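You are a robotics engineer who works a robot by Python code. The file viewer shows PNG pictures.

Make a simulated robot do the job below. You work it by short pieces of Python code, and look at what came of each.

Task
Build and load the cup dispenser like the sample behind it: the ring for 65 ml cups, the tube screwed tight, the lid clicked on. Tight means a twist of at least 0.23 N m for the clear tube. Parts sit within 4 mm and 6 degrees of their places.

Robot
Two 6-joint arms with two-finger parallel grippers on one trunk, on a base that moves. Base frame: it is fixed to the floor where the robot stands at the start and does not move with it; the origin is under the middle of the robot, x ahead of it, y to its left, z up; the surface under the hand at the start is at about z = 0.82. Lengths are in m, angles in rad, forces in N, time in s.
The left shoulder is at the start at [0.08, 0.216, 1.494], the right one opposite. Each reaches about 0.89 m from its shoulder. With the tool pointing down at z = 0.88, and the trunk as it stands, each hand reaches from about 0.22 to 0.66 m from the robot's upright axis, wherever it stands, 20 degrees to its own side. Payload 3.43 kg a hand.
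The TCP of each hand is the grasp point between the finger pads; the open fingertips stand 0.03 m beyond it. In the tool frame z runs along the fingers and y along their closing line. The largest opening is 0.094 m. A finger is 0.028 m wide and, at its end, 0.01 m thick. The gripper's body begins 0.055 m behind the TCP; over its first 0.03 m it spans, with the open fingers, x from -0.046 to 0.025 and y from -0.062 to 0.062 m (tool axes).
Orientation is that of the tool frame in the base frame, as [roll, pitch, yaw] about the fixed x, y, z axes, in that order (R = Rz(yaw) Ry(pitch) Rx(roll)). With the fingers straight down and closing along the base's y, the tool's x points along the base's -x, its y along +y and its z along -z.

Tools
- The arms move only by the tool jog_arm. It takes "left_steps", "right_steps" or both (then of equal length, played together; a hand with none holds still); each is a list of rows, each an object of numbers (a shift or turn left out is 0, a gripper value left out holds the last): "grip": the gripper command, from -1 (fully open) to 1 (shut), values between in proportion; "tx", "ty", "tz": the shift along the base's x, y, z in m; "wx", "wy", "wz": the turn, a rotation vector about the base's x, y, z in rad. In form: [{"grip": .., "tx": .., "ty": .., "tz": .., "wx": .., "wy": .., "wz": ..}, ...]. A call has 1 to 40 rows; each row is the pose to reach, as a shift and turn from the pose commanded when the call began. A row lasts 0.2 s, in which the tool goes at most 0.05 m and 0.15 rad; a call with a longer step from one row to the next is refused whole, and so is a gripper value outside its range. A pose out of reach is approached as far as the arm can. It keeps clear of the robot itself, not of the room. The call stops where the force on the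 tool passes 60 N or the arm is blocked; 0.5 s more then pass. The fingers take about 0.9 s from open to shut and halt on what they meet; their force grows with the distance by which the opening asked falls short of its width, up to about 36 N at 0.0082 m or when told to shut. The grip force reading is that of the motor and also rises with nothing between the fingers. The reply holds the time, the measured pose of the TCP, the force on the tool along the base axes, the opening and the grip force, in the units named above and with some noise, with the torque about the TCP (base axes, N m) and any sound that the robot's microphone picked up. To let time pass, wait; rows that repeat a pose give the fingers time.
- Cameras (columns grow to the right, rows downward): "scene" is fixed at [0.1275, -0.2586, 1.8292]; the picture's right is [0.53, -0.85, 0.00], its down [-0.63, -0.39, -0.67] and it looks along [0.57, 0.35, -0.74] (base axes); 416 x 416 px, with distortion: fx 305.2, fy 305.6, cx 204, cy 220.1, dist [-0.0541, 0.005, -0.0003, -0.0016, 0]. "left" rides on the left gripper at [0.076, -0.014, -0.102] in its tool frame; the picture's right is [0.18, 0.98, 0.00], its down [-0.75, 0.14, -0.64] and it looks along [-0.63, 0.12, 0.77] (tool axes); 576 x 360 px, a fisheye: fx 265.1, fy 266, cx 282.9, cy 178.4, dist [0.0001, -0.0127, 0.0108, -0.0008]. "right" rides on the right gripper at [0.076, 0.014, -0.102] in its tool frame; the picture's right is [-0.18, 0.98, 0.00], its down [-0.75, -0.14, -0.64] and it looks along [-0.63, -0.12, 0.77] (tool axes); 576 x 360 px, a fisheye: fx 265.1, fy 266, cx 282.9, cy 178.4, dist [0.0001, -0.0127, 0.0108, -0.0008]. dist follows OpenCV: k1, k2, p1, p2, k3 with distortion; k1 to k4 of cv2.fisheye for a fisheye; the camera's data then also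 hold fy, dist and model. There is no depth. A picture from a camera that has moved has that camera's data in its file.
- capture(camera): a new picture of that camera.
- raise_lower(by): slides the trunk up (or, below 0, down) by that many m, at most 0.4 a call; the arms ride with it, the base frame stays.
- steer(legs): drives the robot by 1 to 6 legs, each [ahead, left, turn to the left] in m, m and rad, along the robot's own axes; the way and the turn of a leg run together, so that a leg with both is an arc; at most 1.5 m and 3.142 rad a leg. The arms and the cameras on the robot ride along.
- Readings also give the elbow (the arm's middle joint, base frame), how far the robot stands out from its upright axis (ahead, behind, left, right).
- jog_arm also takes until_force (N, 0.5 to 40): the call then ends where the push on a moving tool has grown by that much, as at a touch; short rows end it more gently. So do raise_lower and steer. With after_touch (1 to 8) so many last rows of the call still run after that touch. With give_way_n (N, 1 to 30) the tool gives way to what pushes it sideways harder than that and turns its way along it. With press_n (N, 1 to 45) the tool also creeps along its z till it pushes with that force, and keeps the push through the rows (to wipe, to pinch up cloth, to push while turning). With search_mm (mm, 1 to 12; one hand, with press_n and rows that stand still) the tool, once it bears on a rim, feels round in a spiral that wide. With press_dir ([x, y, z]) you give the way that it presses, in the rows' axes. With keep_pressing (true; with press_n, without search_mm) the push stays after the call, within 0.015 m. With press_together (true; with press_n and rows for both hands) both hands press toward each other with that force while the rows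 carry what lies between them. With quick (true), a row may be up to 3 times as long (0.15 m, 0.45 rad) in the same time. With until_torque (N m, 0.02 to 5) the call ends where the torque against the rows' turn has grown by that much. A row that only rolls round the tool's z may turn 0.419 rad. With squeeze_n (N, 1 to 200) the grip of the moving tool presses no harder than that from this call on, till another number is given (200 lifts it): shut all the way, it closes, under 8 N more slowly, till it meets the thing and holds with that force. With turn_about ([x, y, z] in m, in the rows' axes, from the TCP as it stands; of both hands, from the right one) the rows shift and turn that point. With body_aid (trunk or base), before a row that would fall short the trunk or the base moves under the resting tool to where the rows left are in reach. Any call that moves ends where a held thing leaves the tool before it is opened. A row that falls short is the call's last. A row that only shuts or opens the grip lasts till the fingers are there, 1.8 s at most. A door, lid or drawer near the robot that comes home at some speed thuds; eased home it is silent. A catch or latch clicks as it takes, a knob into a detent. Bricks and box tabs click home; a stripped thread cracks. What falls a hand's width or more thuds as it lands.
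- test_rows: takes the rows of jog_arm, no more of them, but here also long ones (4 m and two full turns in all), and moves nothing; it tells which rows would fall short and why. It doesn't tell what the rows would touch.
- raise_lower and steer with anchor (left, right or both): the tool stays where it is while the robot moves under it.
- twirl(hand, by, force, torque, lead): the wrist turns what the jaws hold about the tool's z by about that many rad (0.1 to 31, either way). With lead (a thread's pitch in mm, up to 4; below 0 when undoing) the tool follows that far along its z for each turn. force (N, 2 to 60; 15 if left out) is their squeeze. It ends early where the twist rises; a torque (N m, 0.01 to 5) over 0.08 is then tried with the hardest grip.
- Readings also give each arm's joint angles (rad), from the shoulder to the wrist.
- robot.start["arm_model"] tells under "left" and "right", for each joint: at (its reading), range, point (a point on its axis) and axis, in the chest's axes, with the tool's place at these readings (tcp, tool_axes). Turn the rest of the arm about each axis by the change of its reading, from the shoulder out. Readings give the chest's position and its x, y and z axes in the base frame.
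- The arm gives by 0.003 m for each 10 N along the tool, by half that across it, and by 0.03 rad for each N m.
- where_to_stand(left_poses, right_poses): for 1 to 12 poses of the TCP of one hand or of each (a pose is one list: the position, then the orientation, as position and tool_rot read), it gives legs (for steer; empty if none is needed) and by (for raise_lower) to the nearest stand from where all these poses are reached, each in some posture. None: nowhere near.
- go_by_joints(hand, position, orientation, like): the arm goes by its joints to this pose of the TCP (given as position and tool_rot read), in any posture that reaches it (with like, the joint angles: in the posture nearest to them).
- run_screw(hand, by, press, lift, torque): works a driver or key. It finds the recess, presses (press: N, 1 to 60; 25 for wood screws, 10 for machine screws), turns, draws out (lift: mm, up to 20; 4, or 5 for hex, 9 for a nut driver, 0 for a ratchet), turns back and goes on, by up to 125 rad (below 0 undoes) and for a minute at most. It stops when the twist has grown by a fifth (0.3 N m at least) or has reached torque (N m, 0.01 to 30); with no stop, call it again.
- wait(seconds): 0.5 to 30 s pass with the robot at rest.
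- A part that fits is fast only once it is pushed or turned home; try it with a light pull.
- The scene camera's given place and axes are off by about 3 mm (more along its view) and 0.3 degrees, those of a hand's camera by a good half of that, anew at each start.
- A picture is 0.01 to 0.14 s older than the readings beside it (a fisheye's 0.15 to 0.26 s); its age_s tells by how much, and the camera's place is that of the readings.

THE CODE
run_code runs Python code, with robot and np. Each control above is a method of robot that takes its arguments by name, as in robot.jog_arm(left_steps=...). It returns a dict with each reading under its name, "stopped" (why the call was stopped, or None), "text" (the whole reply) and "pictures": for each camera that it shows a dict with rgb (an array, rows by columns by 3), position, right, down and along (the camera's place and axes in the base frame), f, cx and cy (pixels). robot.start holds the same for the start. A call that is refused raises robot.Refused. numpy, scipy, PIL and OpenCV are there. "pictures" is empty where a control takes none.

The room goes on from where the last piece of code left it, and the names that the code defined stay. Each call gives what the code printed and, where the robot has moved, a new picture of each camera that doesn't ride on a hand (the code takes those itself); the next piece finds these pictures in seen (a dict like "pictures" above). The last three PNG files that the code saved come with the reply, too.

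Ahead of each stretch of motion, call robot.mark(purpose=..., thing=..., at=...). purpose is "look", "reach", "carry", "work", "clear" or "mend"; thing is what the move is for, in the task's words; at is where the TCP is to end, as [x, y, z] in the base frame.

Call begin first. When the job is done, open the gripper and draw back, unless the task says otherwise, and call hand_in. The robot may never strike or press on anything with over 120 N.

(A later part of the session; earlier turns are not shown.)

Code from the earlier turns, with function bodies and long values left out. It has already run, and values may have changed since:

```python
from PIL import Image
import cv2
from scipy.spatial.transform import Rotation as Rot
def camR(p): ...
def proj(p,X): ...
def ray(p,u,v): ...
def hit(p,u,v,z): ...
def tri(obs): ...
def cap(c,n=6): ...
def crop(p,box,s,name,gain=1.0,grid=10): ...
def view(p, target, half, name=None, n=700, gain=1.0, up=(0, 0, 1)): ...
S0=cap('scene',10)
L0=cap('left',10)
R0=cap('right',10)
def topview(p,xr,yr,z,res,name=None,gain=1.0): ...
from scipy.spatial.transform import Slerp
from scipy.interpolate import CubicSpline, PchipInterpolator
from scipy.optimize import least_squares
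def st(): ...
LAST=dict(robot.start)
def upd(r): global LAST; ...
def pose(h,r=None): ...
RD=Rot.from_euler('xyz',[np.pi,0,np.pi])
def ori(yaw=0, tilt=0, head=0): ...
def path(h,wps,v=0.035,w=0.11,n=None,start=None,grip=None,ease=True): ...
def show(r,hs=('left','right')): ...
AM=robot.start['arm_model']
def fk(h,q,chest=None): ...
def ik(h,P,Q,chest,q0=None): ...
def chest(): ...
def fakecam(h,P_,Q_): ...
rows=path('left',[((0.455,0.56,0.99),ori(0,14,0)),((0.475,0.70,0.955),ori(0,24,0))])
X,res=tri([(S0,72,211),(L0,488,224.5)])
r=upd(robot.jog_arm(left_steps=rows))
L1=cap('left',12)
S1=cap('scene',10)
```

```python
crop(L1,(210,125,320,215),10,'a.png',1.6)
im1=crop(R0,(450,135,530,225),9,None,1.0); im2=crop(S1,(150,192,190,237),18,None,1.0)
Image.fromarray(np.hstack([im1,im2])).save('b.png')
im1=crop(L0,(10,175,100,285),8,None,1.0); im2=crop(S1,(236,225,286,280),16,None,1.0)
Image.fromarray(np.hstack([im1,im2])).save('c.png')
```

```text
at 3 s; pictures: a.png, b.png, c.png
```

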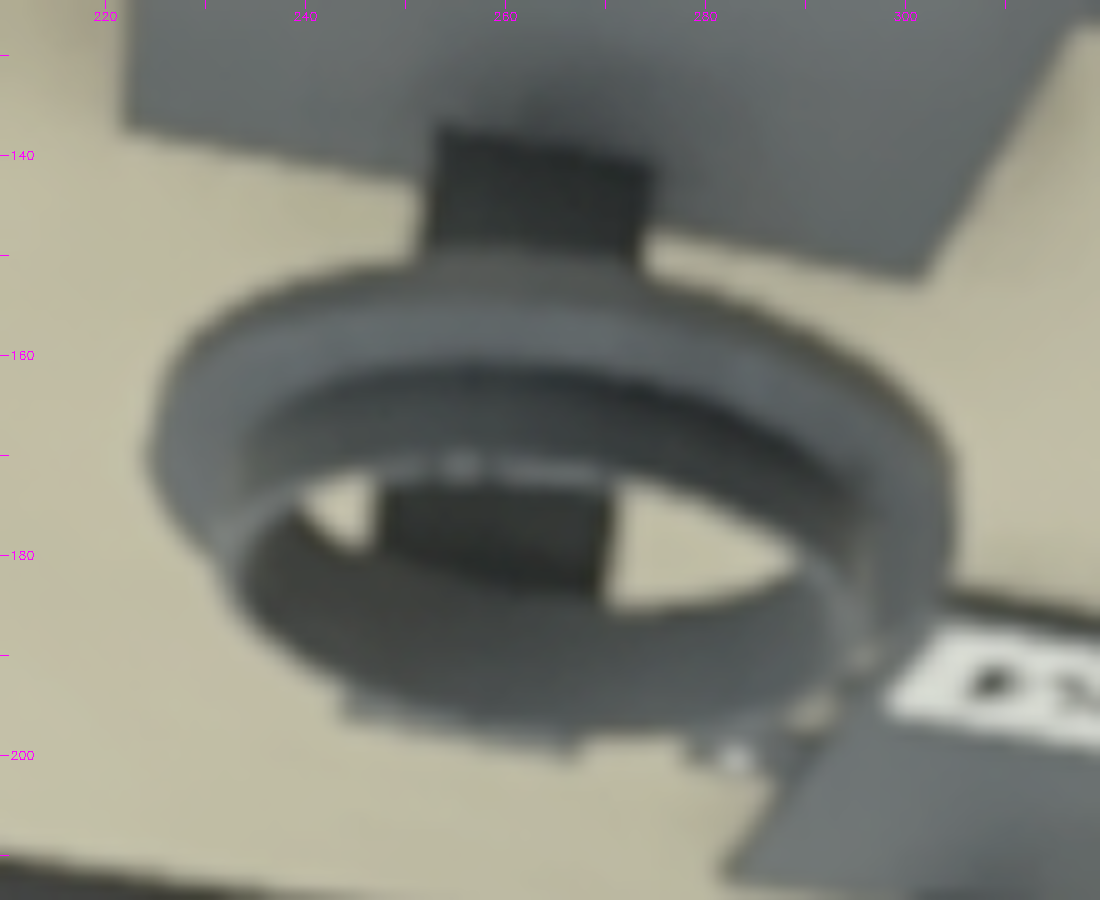

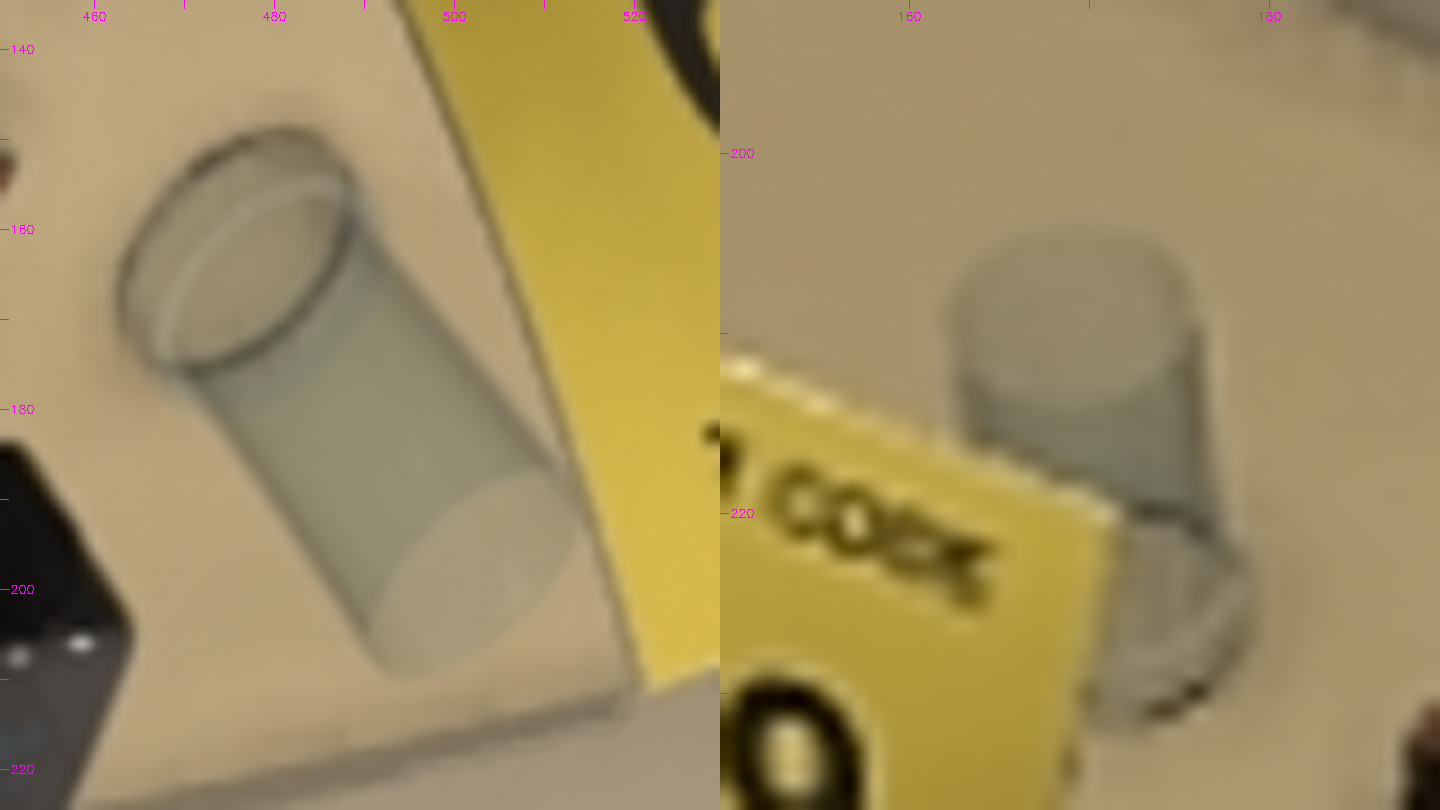

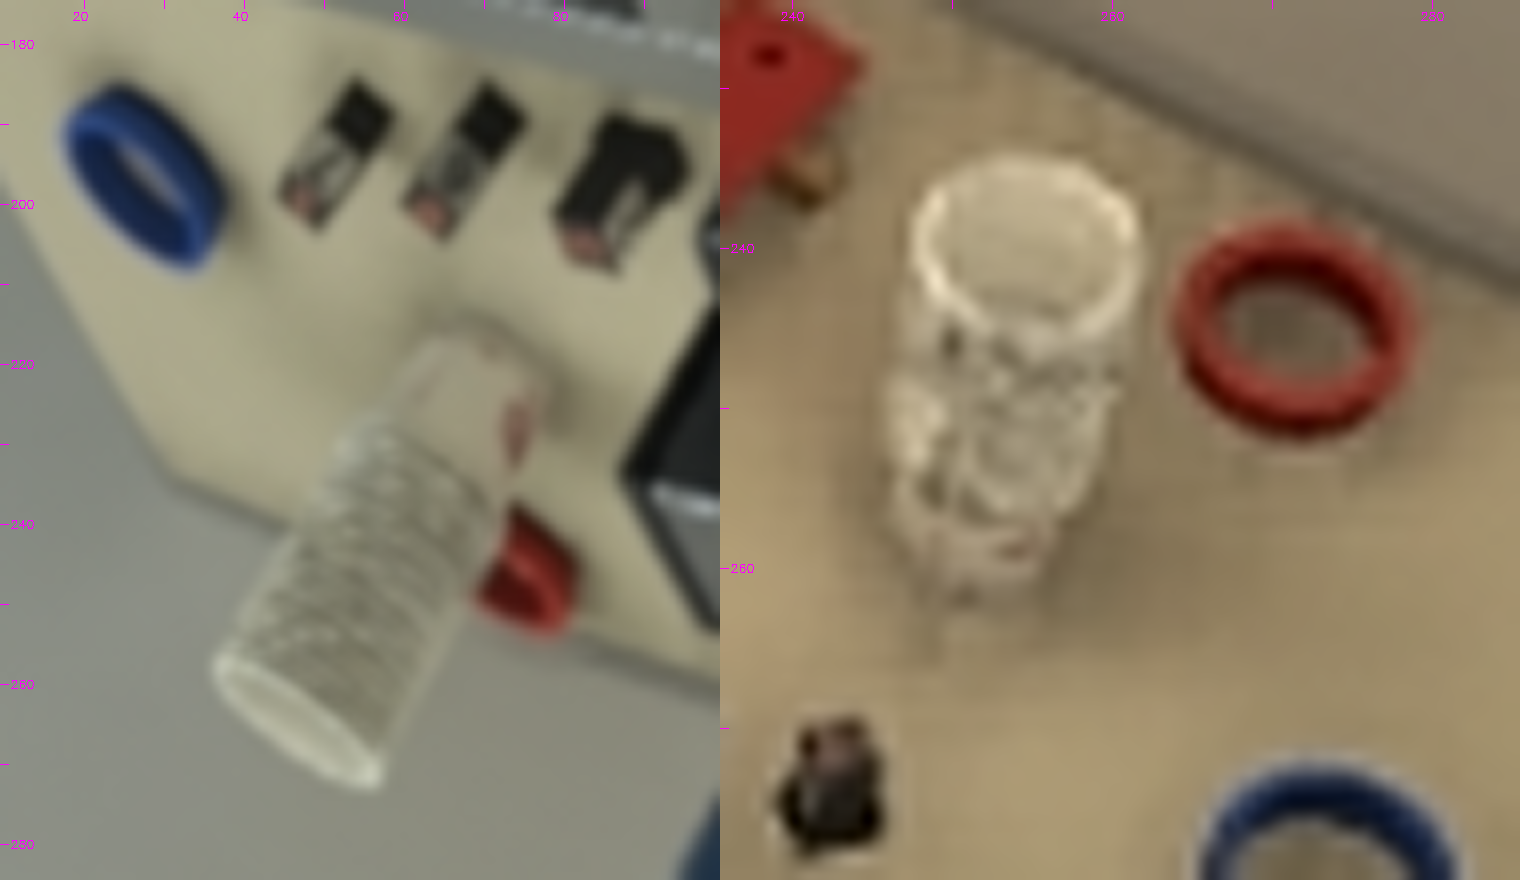

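```python
def circ(c,r,n=120,axis=None):
    a=np.linspace(0,2*np.pi,n+1)
    pts=np.c_[r*np.cos(a),r*np.sin(a),0*a]
    if axis is not None: pts=axis.apply(pts)
    return np.array(c)+pts
def overlay(p,box,s,circles,name=None,gain=1.0,grid=10):
    im=crop(p,box,s,None,gain,grid).copy()
    cols=[(255,0,0),(0,255,0),(0,255,255),(255,255,0),(255,0,255),(255,128,0),(255,255,255)]
    for i,cc in enumerate(circles):
        uv=proj(p,circ(cc[0],cc[1],60,cc[2] if len(cc)>2 else None)); uv=(uv-np.array(box[:2])+.5)*s
        for u in uv: cv2.circle(im,(int(round(u[0])),int(round(u[1]))),1,cols[i%7],-1)
    if name: Image.fromarray(im).save(name)
    return im
def fitcirc(obs,x0,fix={}):
    # obs: list of (p,[(u,v)..]); x0 = cx,cy,cz,r
    free=[i for i in range(4) if i not in fix]
    def full(x):
        y=np.array(x0,float); y[free]=x
        for k,v in fix.items(): y[k]=v
        return y
    def f(x):
        y=full(x); out=[]
        for p,pts in obs:
            uv=proj(p,circ(y[:3],y[3],720))
            for q in pts:
                d=np.linalg.norm(uv-q,axis=1); i=min(d.argmin(),719); t=uv[i+1]-uv[i]; t/=np.linalg.norm(t)+1e-12
                e=q-uv[i]; out.append(e[0]*t[1]-e[1]*t[0])
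        return np.array(out)
    s=least_squares(f,np.array(x0,float)[free],x_scale=0.001,diff_step=1e-5)
    return full(s.x),np.sqrt(np.mean(s.fun**2))
def hs(*ims):
    H=max(i.shape[0] for i in ims)
    return np.hstack([np.pad(i,((0,H-i.shape[0]),(0,0),(0,0))) for i in ims])
def save(im,n): Image.fromarray(im).save(n)
save(hs(crop(S1,(55,192,95,232),18,None,1.5),crop(L0,(460,198,515,253),13,None,1.5)),'a.png')
save(hs(crop(S1,(260,267,288,295),25,None,1.3,grid=5),crop(R0,(212,172,257,217),16,None,1.3,grid=5)),'b.png')
save(crop(S1,(75,138,120,192),18,None,1.4,grid=5),'c.png')
```

```text
at 3 s; pictures: a.png, b.png, c.png
```

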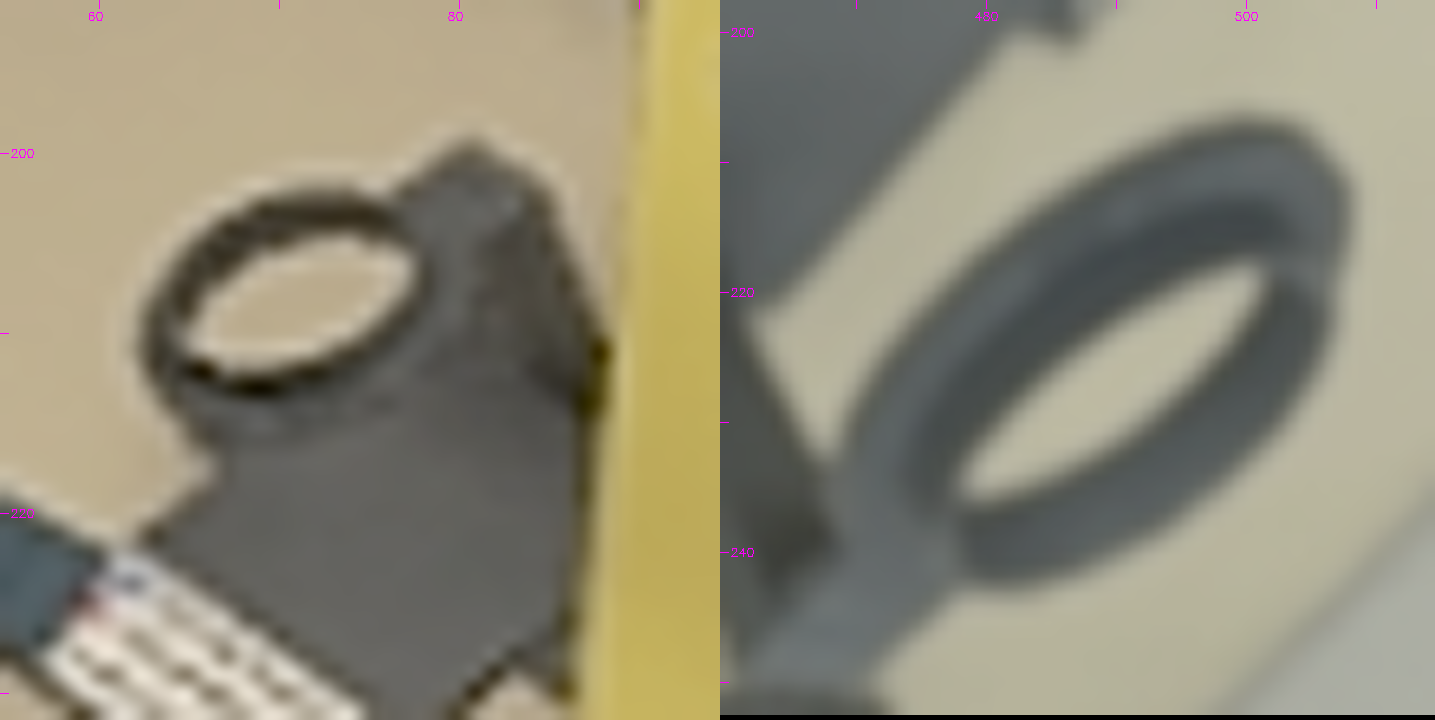

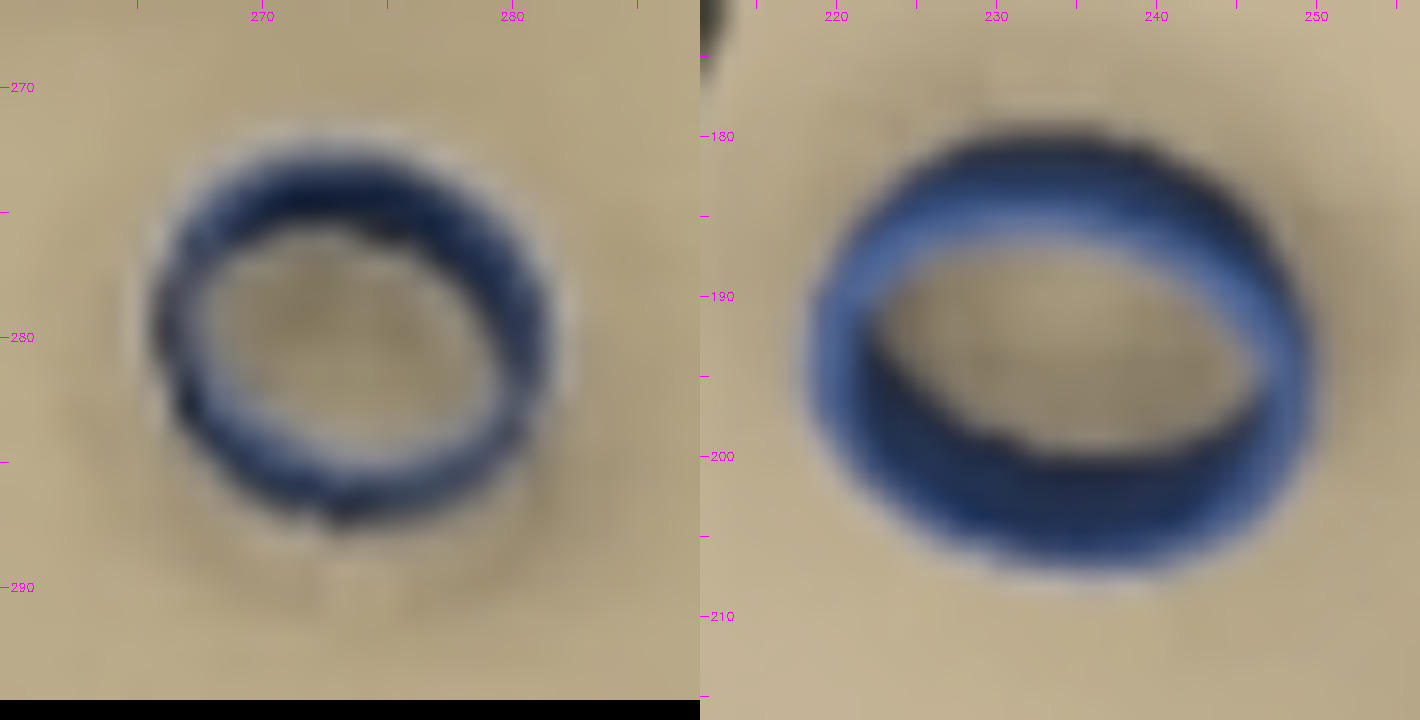

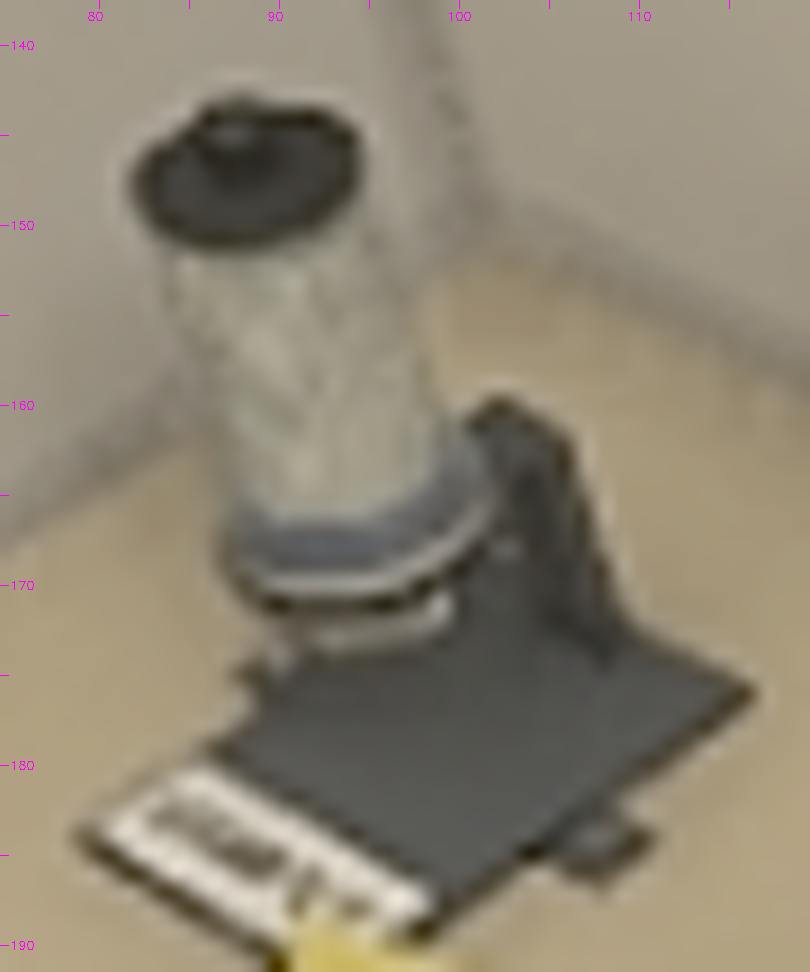

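```python
neckL1=[(232.5,180),(240,173.5),(256,171),(270,172),(285,177),(293.5,183.5),(295,190),(288,195.3),(270,198),(255,196.5),(240,191),(233.5,185)]
neckL0=[(477.3,236),(481,230),(490,222.5),(500,217.7),(505,218.5),(506,223),(503,229),(494,237),(485,242),(479,241)]
neckS=[(63.3,210),(65,205.5),(69,203),(74,202.6),(77.5,204.5),(78.3,207),(76,210.3),(70,212.3),(65,212)]
neck,e=fitcirc([(L1,neckL1),(L0,neckL0)],(0.58,0.69,0.915,0.03)); print('neck',neck,e)
neck2,e=fitcirc([(L1,neckL1),(S1,neckS)],(0.58,0.69,0.915,0.03)); print('neck2',neck2,e)
fl,e=fitcirc([(L1,[(224,170),(227,161),(240,155.5),(262,153.5),(285,158),(300,165.5),(305,176),(303,185),(228,178)])],(neck[0],neck[1],0.905,0.038),fix={0:neck[0]}); print('flange',fl,e)
nb,e=fitcirc([(L1,[(234,168),(242,162.5),(260,160.5),(280,164),(292,170)])],(neck[0],neck[1],0.905,0.03),fix={0:neck[0],1:neck[1]}); print('neck base',nb,e)
ib,e=fitcirc([(L1,[(240,175),(246,179.5),(260,183.5),(274,185.5),(283,184.5),(289,182)])],(neck[0],neck[1],0.9,0.03),fix={0:neck[0],1:neck[1]}); print('inner bottom',ib,e)
ringR=[(218,194),(220,188),(226,185),(232,184.3),(240,186),(246,190),(250,196),(248.5,202),(243,206),(236,207.5),(228,206),(221,201)]
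ringS=[(265.6,279.5),(267,275.5),(272.5,272.3),(278,274),(281.7,280),(280.5,284)]
rg,e=fitcirc([(R0,ringR),(S1,ringS)],(0.77,-0.164,0.835,0.03)); print('ring',rg,e)
rb,e=fitcirc([(R0,[(222,185),(227,181),(233,179.5),(240,181),(246,185.5)])],(rg[0],rg[1],0.82,rg[3]),fix={0:rg[0],1:rg[1],3:rg[3]}); print('ring bottom',rb,e)
ri,e=fitcirc([(R0,[(221.5,192),(225,188),(232,186.5),(240,188),(245,192.5),(247,197),(223,200),(243,204)])],(rg[0],rg[1],rg[2],0.025),fix={0:rg[0],1:rg[1],2:rg[2]}); print('ring inner',ri,e)
tt,e=fitcirc([(R0,[(490.5,205),(493,197),(500,190),(508,186.5),(513,192),(510,200),(502,207.5),(494,210)]),(S1,[(162.3,209),(164,205.7),(169,204.2),(174,205.7),(175.7,209),(174,212.3),(169,214.2),(164,212.8)])],(0.79,0.325,0.93,0.028)); print('tube top',tt,e)
tb,e=fitcirc([(R0,[(462.5,167),(465,160),(472,152.5),(480,148.7),(486,150.5)])],(tt[0],tt[1],0.82,0.034),fix={0:tt[0],1:tt[1]}); print('tube bottom',tb,e)
ct,e=fitcirc([(L0,[(36,258),(38,256),(46,259),(55,266),(57.5,272),(54,273),(46,269),(38,263)]),(S1,[(247.6,239.5),(250,235.5),(254.5,234.2),(259.5,236),(261.7,240),(260,244.5),(255.5,246),(250,244)])],(0.815,-0.05,0.95,0.025)); print('cup top',ct,e)
save(hs(overlay(L1,(215,140,315,210),10,[(neck[:3],neck[3]),(fl[:3],fl[3]),(nb[:3],nb[3]),(ib[:3],ib[3])],None,1.6)),'a.png')
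```

```text
neck [0.5894 0.6985 0.914  0.0295] 0.8631371303046811
neck2 [0.5935 0.6989 0.9127 0.0303] 0.41532403112721006
flange [0.5894 0.6985 0.9035 0.0397] 0.5538191876825453
neck base [0.5894 0.6985 0.9049 0.0307] 0.1668002672350644
inner bottom [0.5894 0.6985 0.9003 0.0286] 0.5434340853622982
ring [ 0.7755 -0.1649  0.8311  0.0298] 0.22635342923634238
ring bottom [ 0.7755 -0.1649  0.82    0.0298] 0.5539598724307274
ring inner [ 0.7755 -0.1649  0.8311  0.0245] 0.1739919151577531
tube top [0.7936 0.3287 0.9241 0.0288] 0.39557462329252474
tube bottom [0.7936 0.3287 0.8189 0.0362] 0.31065172305456795
cup top [ 0.8182 -0.0497  0.9434  0.0278] 0.6200147779503217
at 3 s; pictures: a.png
```

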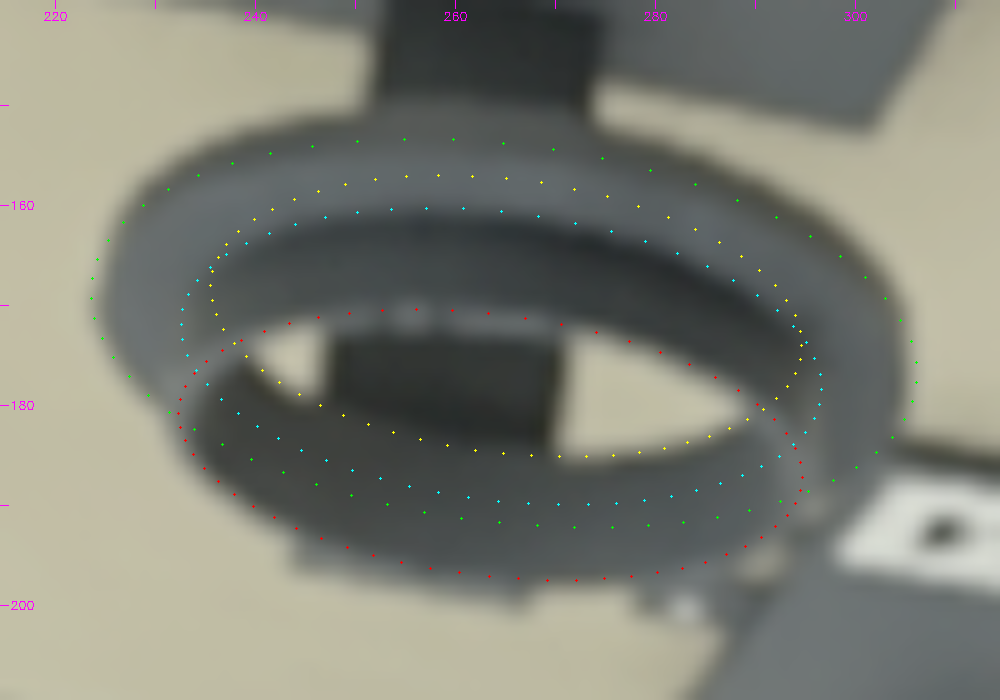

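```python
print('left foot',hit(S1,79,293,0),'door frame foot',hit(S1,55,306,0), hit(S1,85,278,0))
for z in (.75,.6,.5,.4): print(z,hit(S1,238,388,z),hit(S1,232,412,z))
save(crop(S1,(0,230,300,416),4,None,1.6,grid=20),'a.png')
d=[np.pi,0,np.pi]
for L,Rr in [([[0.7936,0.3287,0.91]+d],[[0.7755,-0.165,0.853]+d]),(None,[[0.818,-0.05,0.96]+d,[0.7755,-0.165,0.853]+d]),(None,[[0.92,0.17,0.86]+d]),([[0.591,0.6985,1.0]+d,[0.591,0.6985,1.08]+d],[[0.591,0.6985,0.94]+d])]:
    kw={}
    if L: kw['left_poses']=L
    if Rr: kw['right_poses']=Rr
    r=robot.where_to_stand(**kw); print(r['text'])
```

```text
left foot [0.5269 0.9757 0.    ] door frame foot [0.3748 1.0382 0.    ] [0.6314 1.0277 0.    ]
0.75 [ 0.3938 -0.2225  0.75  ] [ 0.3235 -0.2391  0.75  ]
0.6 [ 0.4308 -0.2174  0.6   ] [ 0.3507 -0.2363  0.6   ]
0.5 [ 0.4555 -0.2141  0.5   ] [ 0.3689 -0.2345  0.5   ]
0.4 [ 0.4801 -0.2107  0.4   ] [ 0.387  -0.2327  0.4   ]
legs: [[0.225, 0.075, 0.0]]
by: -0.1
legs: [[0.225, 0.075, 0.0], [0.0, 0.0, 0.262]]
by: -0.1
legs: [[0.225, 0.075, 0.0], [0.0, 0.0, 1.047]]
by: -0.2
legs: None
by: None
at 3 s; pictures: scene, a.png
```

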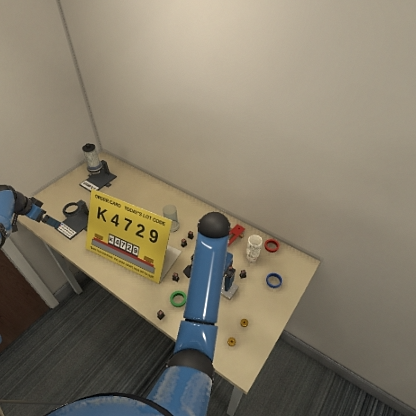

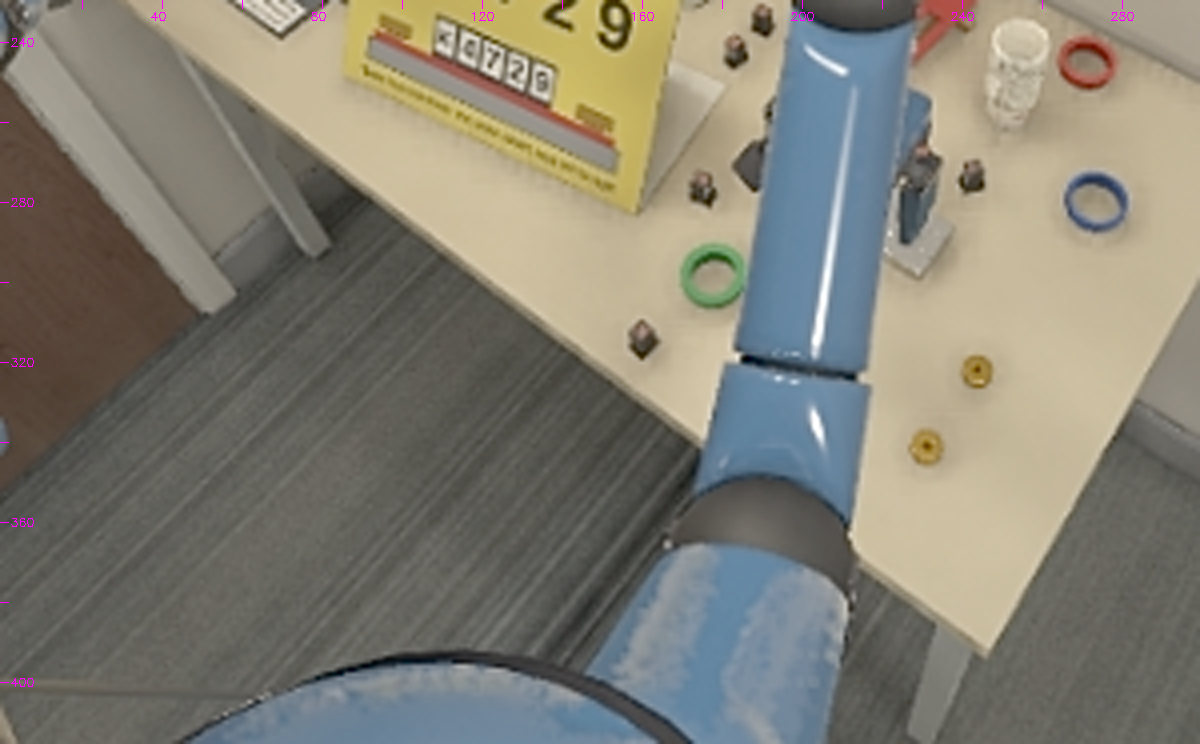

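```python
print('card TL',tri([(S1,91,189.3),(L1,96,296)]), 'FL',tri([(S1,86,249),(L1,138,34.5)]))
CARD=np.array([[0.534,0.1955,0.82],[0.503,0.555,0.82],[0.636,0.572,1.048],[0.667,0.212,1.048]])
gs=np.linspace(0,1,25)
CP=np.array([(CARD[0]*(1-a)+CARD[1]*a)*(1-b)+(CARD[3]*(1-a)+CARD[2]*a)*b for a in gs for b in gs])
def bodypts(h,P_,Q_,q,ch,held=None):
    _,_,pts=fk(h,q,ch); out=[]
    for a in np.linspace(0,1,8): out.append((pts[1]*(1-a)+pts[3]*a,0.055,'upper')); out.append((pts[3]*(1-a)+pts[5]*a,0.045,'fore'))
    for z in (-.2,-.16,-.12): out.append((P_+Q_.apply([0,0,z]),0.05,'wrist'))
    for x in(-.046,.025):
        for y in (-.062,0,.062):
            for z in (-.055,-.09): out.append((P_+Q_.apply([x,y,z]),0.003,'body'))
    for y in(-.052,.052):
        for z in (.03,0,-.03): out.append((P_+Q_.apply([0,y,z]),0.015,'finger'))
    out.append((P_+Q_.apply([0.08,0,-.11]),0.035,'cam'))
    if held:
        for z in np.linspace(0,held[0],4): out.append((P_+Q_.apply([0,0,z]),held[1],'held'))
    return out
def check(h,rows,ch=None,start=None,q0=None,held=None,obst=None,verbose=False):
    ch=ch or chest(); p0,Q0=start or pose(h); q=q0 if q0 is not None else LAST[h+'_joint angles']; worst=(9,)
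    O=CP if obst is None else obst; emax=0; q6=0
    for i,rw in enumerate(rows):
        P_=p0+[rw.get(k,0) for k in('tx','ty','tz')]; Q_=Rot.from_rotvec([rw.get(k,0) for k in('wx','wy','wz')])*Q0
        q,e=ik(h,P_,Q_,ch,q); emax=max(emax,e); q6=min(q6,q[5])
        d=min((np.linalg.norm(O-c,axis=1).min()-r,nm) for c,r,nm in bodypts(h,P_,Q_,q,ch,held))
        if d[0]<worst[0]: worst=(round(d[0],3),d[1],i)
        if verbose: print(i,P_,q,round(e,4),d)
    print(h,'rows',len(rows),'ik err',round(emax,4),'min q6',round(q6,2),'clear',worst,'end q',q)
    return q
lw=[((0.475,0.62,1.08),ori(15,18,0)),((0.535,0.43,1.14),ori(50,10,0)),((0.6336,0.19,1.14),ori(90,0,0))]
lrows=path('left',lw,v=0.04,w=0.12)
rrows=path('right',[((0.6155,-0.305,1.04),ori(-15))],n=len(lrows))
ql=check('left',lrows); qr=check('right',rrows)
print(robot.test_rows(left_steps=lrows,right_steps=rrows)['text'])
chA=[0.16,0.14,1.4345,0]
check('left',path('left',[((0.7936,0.3287,0.905),None)],start=(np.array([0.7936,0.33,1.08]),ori(90))),chA,(np.array([0.7936,0.33,1.08]),ori(90)),ql)
check('right',path('right',[((0.7755,-0.165,0.852),None)],start=(np.array([0.7755,-0.165,.98]),ori(-15))),chA,(np.array([0.7755,-0.165,.98]),ori(-15)),qr)
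```

```text
card TL (array([0.623 , 0.5478, 1.0531]), [array([0.9, 1.7]), array([3.3, 6.2])]) FL (array([0.5071, 0.5536, 0.816 ]), [array([-0. ,  0.1]), array([0.1, 0.3])])
left rows 20 ik err 0.0157 min q6 -2.01 clear (np.float64(0.048), 'finger', 17) end q [-0.0475  0.6676  0.      1.3623  0.0001 -2.0071  1.6173]
right rows 20 ik err 0.0 min q6 -1.99 clear (np.float64(0.201), 'finger', 0) end q [ 0.1665  0.5663  0.      1.2339 -0.     -1.8003  0.0963]
left hand would fall short: row 11, 12, 13, 14, 15, 16, 17, 18, 19, 20 (row 11: joint 5 at its end (1 is at the shoulder); short by 0.025 m and 0.07 rad; no clear posture reaches the last pose from here; it does with the base 0.0 m ahead and 0.1 to the left; it does with the tool turned by [0.0, -0.262, 0.0] rad about the base axes; with body_aid the robot looks for a place from which the rows are in reach)
left rows 8 ik err 0.0029 min q6 -2.01 clear (np.float64(0.038), 'fore', 7) end q [-0.0484  0.6127  0.      0.9186  0.0001 -1.5314  1.6192]
right rows 6 ik err 0.0 min q6 -1.77 clear (np.float64(0.315), 'fore', 5) end q [ 0.165   0.6214  0.      0.7318 -0.     -1.3533  0.0968]
at 3 s; pictures: scene
```

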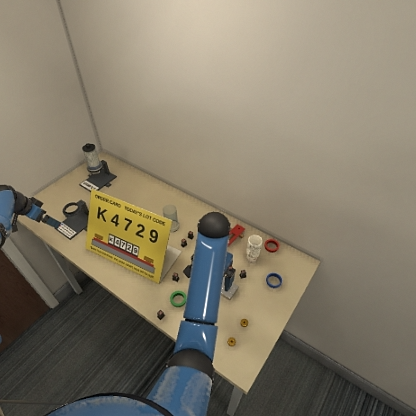

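```python
A=np.array([0.21,0.12,0])
lw=[((0.48,0.62,1.07),ori(15,22,10)),((0.535,0.43,1.13),ori(50,22,10)),((0.7936-A[0],0.3287-A[1],1.13),ori(90,20,0))]
lrows=path('left',lw,v=0.04,w=0.12)
rrows=path('right',[((0.7755-A[0]-0.01,-0.165-A[1],0.99),ori(-15))],n=len(lrows))
ql=check('left',lrows); qr=check('right',rrows)
print(robot.test_rows(left_steps=lrows,right_steps=rrows)['text'])
chA=[0.21,0.12,1.4945,0]
s0=(np.array([0.7936,0.33,1.13]),ori(90,20,0))
check('left',path('left',[((0.7936,0.3287,1.0),ori(90)),((0.7936,0.3287,0.905),None)],start=s0),chA,s0,ql)
check('right',path('right',[((0.7755,-0.165,0.852),None)],start=(np.array([0.7755,-0.165,.98]),ori(-15))),chA,(np.array([0.7755,-0.165,.98]),ori(-15)),qr)
```

```text
left rows 19 ik err 0.0 min q6 -1.86 clear (np.float64(0.061), 'finger', 18) end q [-0.0173  0.3404  0.      1.8601 -0.0057 -1.8516  1.5845]
right rows 19 ik err 0.0 min q6 -1.99 clear (np.float64(0.201), 'finger', 0) end q [ 0.1461  0.3601  0.      1.4093 -0.     -1.7694  0.1168]
every row is in reach
left rows 9 ik err 0.0 min q6 -1.85 clear (np.float64(0.05), 'fore', 8) end q [-0.0135  0.4578  0.      0.989   0.0001 -1.4469  1.5843]
right rows 6 ik err 0.0 min q6 -1.69 clear (np.float64(0.321), 'fore', 5) end q [ 0.1416  0.4798  0.      0.7766 -0.     -1.2565  0.1203]
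at 3 s; pictures: scene
```

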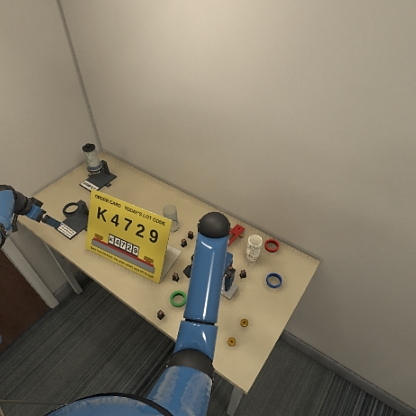

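```python
robot.mark(purpose='reach',thing='blue ring (right hand) and clear tube (left hand)',at=[0.7755,-0.165,0.852])
r=upd(robot.jog_arm(left_steps=lrows,right_steps=rrows)); show(r)
S2=cap('scene',8); L2=cap('left',6); R2=cap('right',6)
crop(S2,(0,120,330,400),4,'a.png',1.1,grid=20)
crop(L2,(0,0,576,360),2,'b.png',1.2,grid=20)
crop(R2,(0,0,576,360),2,'c.png',1.2,grid=20)
```

```text
t 7.5 stopped: None
left [0.5836, 0.2073, 1.1321] [-2.797, -0.003, -1.576] F [0.5, -0.1, -0.6] T [0.01, 0.0, -0.01] open 0.0942 gf 0.0 q [-0.016, 0.342, 0.0, 1.868, -0.002, -1.866, 1.581]
right [0.5559, -0.2855, 0.99] [3.141, -0.003, 2.877] F [1.0, 1.3, 0.4] T [-0.01, -0.02, 0.03] open 0.0939 gf 0.0 q [0.145, 0.363, 0.0, 1.414, 0.002, -1.778, 0.12]
base [-0.0004, 0.0037, 0.001] chest [-0.0005, 0.0002, 1.4945]
["left joints allow a turn about the tool's z of: [4.538, -1.396]", "right joints allow a turn about the tool's z of: [2.793, -2.967]"]
at 7 s; pictures: scene, a.png, b.png, c.png
```

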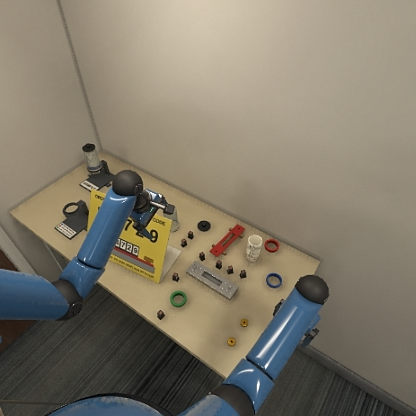

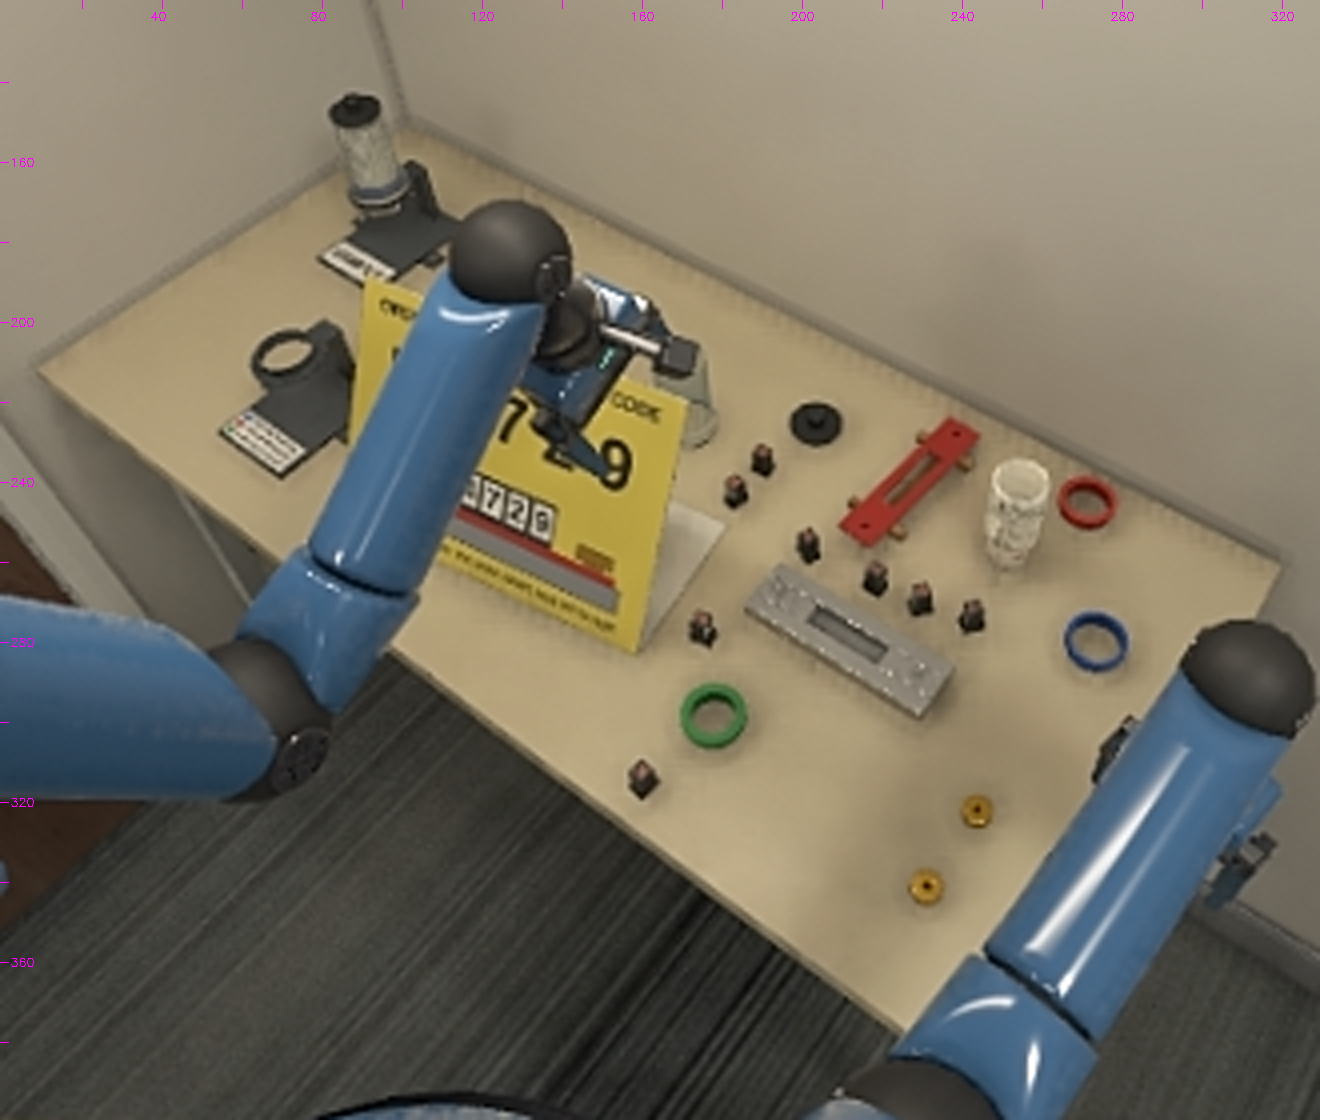

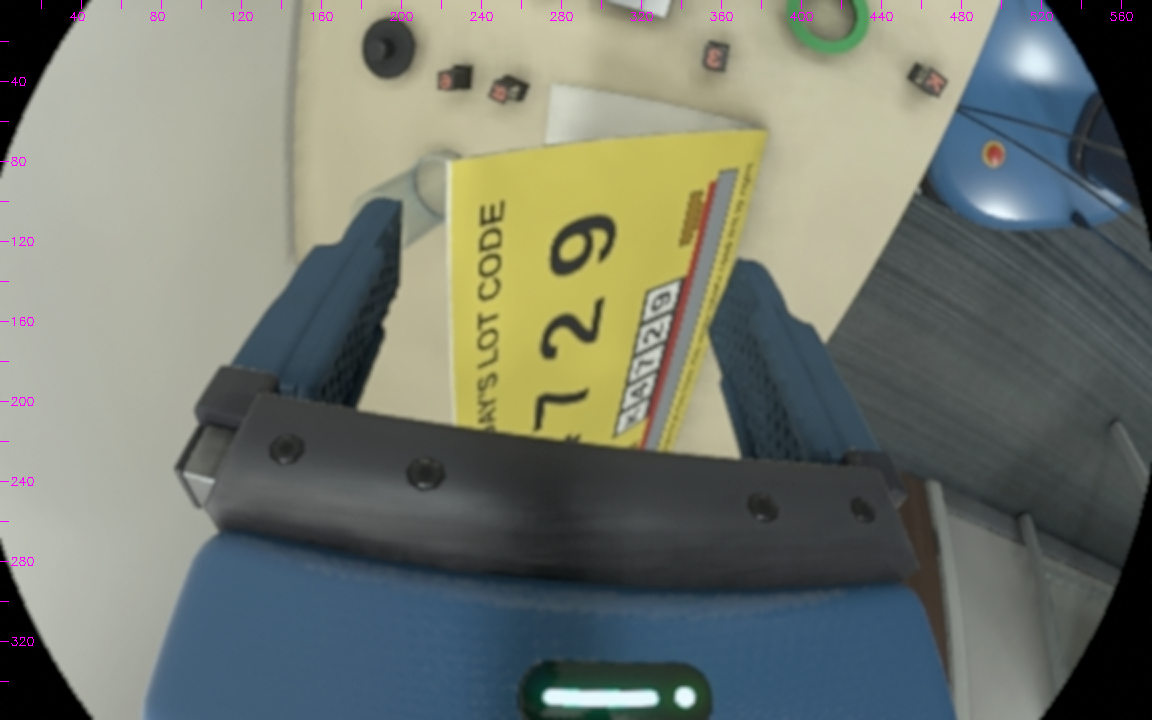

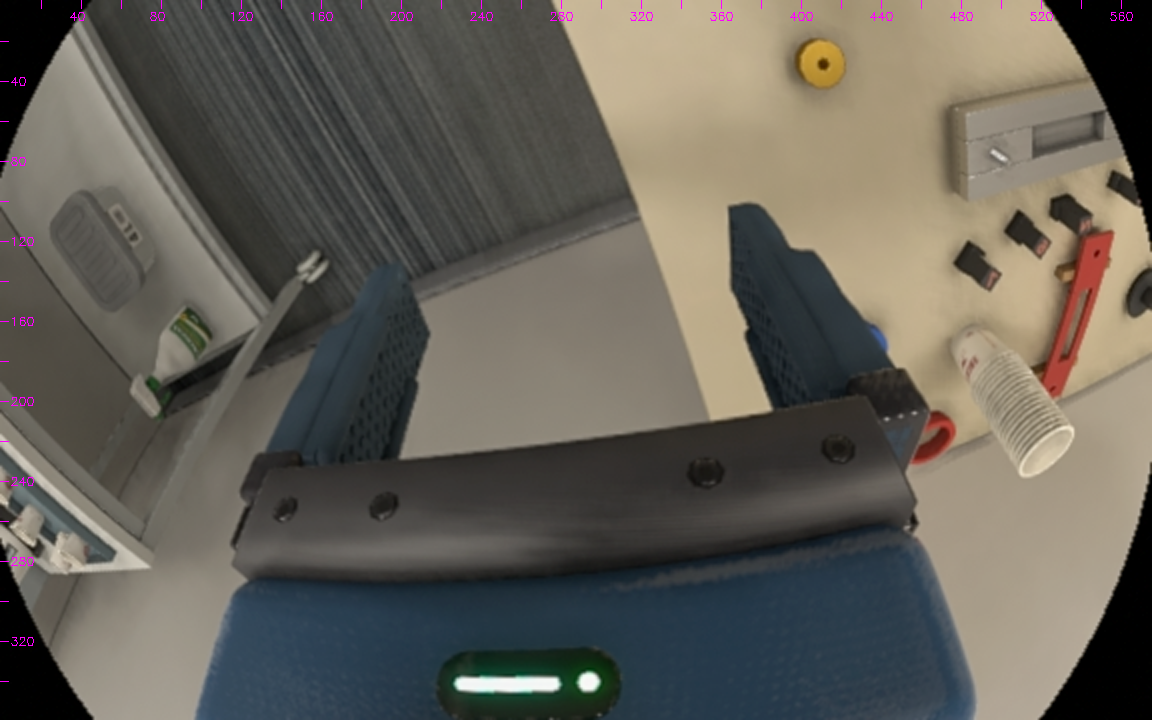

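```python
print('lid',tri([(S2,204,226),(L2,194,24)]))
print([hit(L2,u,v,z) for u,v,z in[(462,92,.15),(480,110,.15),(520,114,.15),(496,76,.3)]])
robot.mark(purpose='reach',thing='blue ring (right hand) and clear tube (left hand)',at=[0.7755,-0.165,0.852])
r=upd(robot.steer(legs=[[0.21,0.12,0.0]])); show(r)
S3=cap('scene',8); L3=cap('left',8); R3=cap('right',8)
print(S3['position'])
crop(S3,(0,120,330,416),4,'a.png',1.1,grid=20)
crop(L3,(0,0,576,360),2,'b.png',1.2,grid=20)
crop(R3,(0,0,576,360),2,'c.png',1.2,grid=20)
```

```text
lid (array([0.8736, 0.2064, 0.8126]), [array([-0.1,  0.4]), array([-0.8,  0.1])])
[array([0.1378, 0.2768, 0.15  ]), array([0.0261, 0.3098, 0.15  ]), array([-0.1682,  0.2332,  0.15  ]), array([0.0985, 0.1436, 0.3   ])]
t 10.6 stopped: None
left [0.794, 0.328, 1.1301] [-2.798, -0.004, -1.577] F [0.8, 0.2, 0.1] T [0.03, 0.01, 0.01] open 0.0942 gf 0.1 q [-0.016, 0.342, 0.0, 1.869, 0.0, -1.866, 1.58]
right [0.7676, -0.1663, 0.991] [-3.141, -0.003, 2.877] F [0.4, -1.0, -0.6] T [0.0, -0.03, 0.01] open 0.0939 gf 0.0 q [0.145, 0.363, 0.0, 1.412, 0.002, -1.777, 0.12]
base [0.2085, 0.1205, -0.0] chest [0.2129, 0.1198, 1.493]
[ 0.1275 -0.2586  1.8292]
at 11 s; pictures: scene, a.png, b.png, c.png
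```

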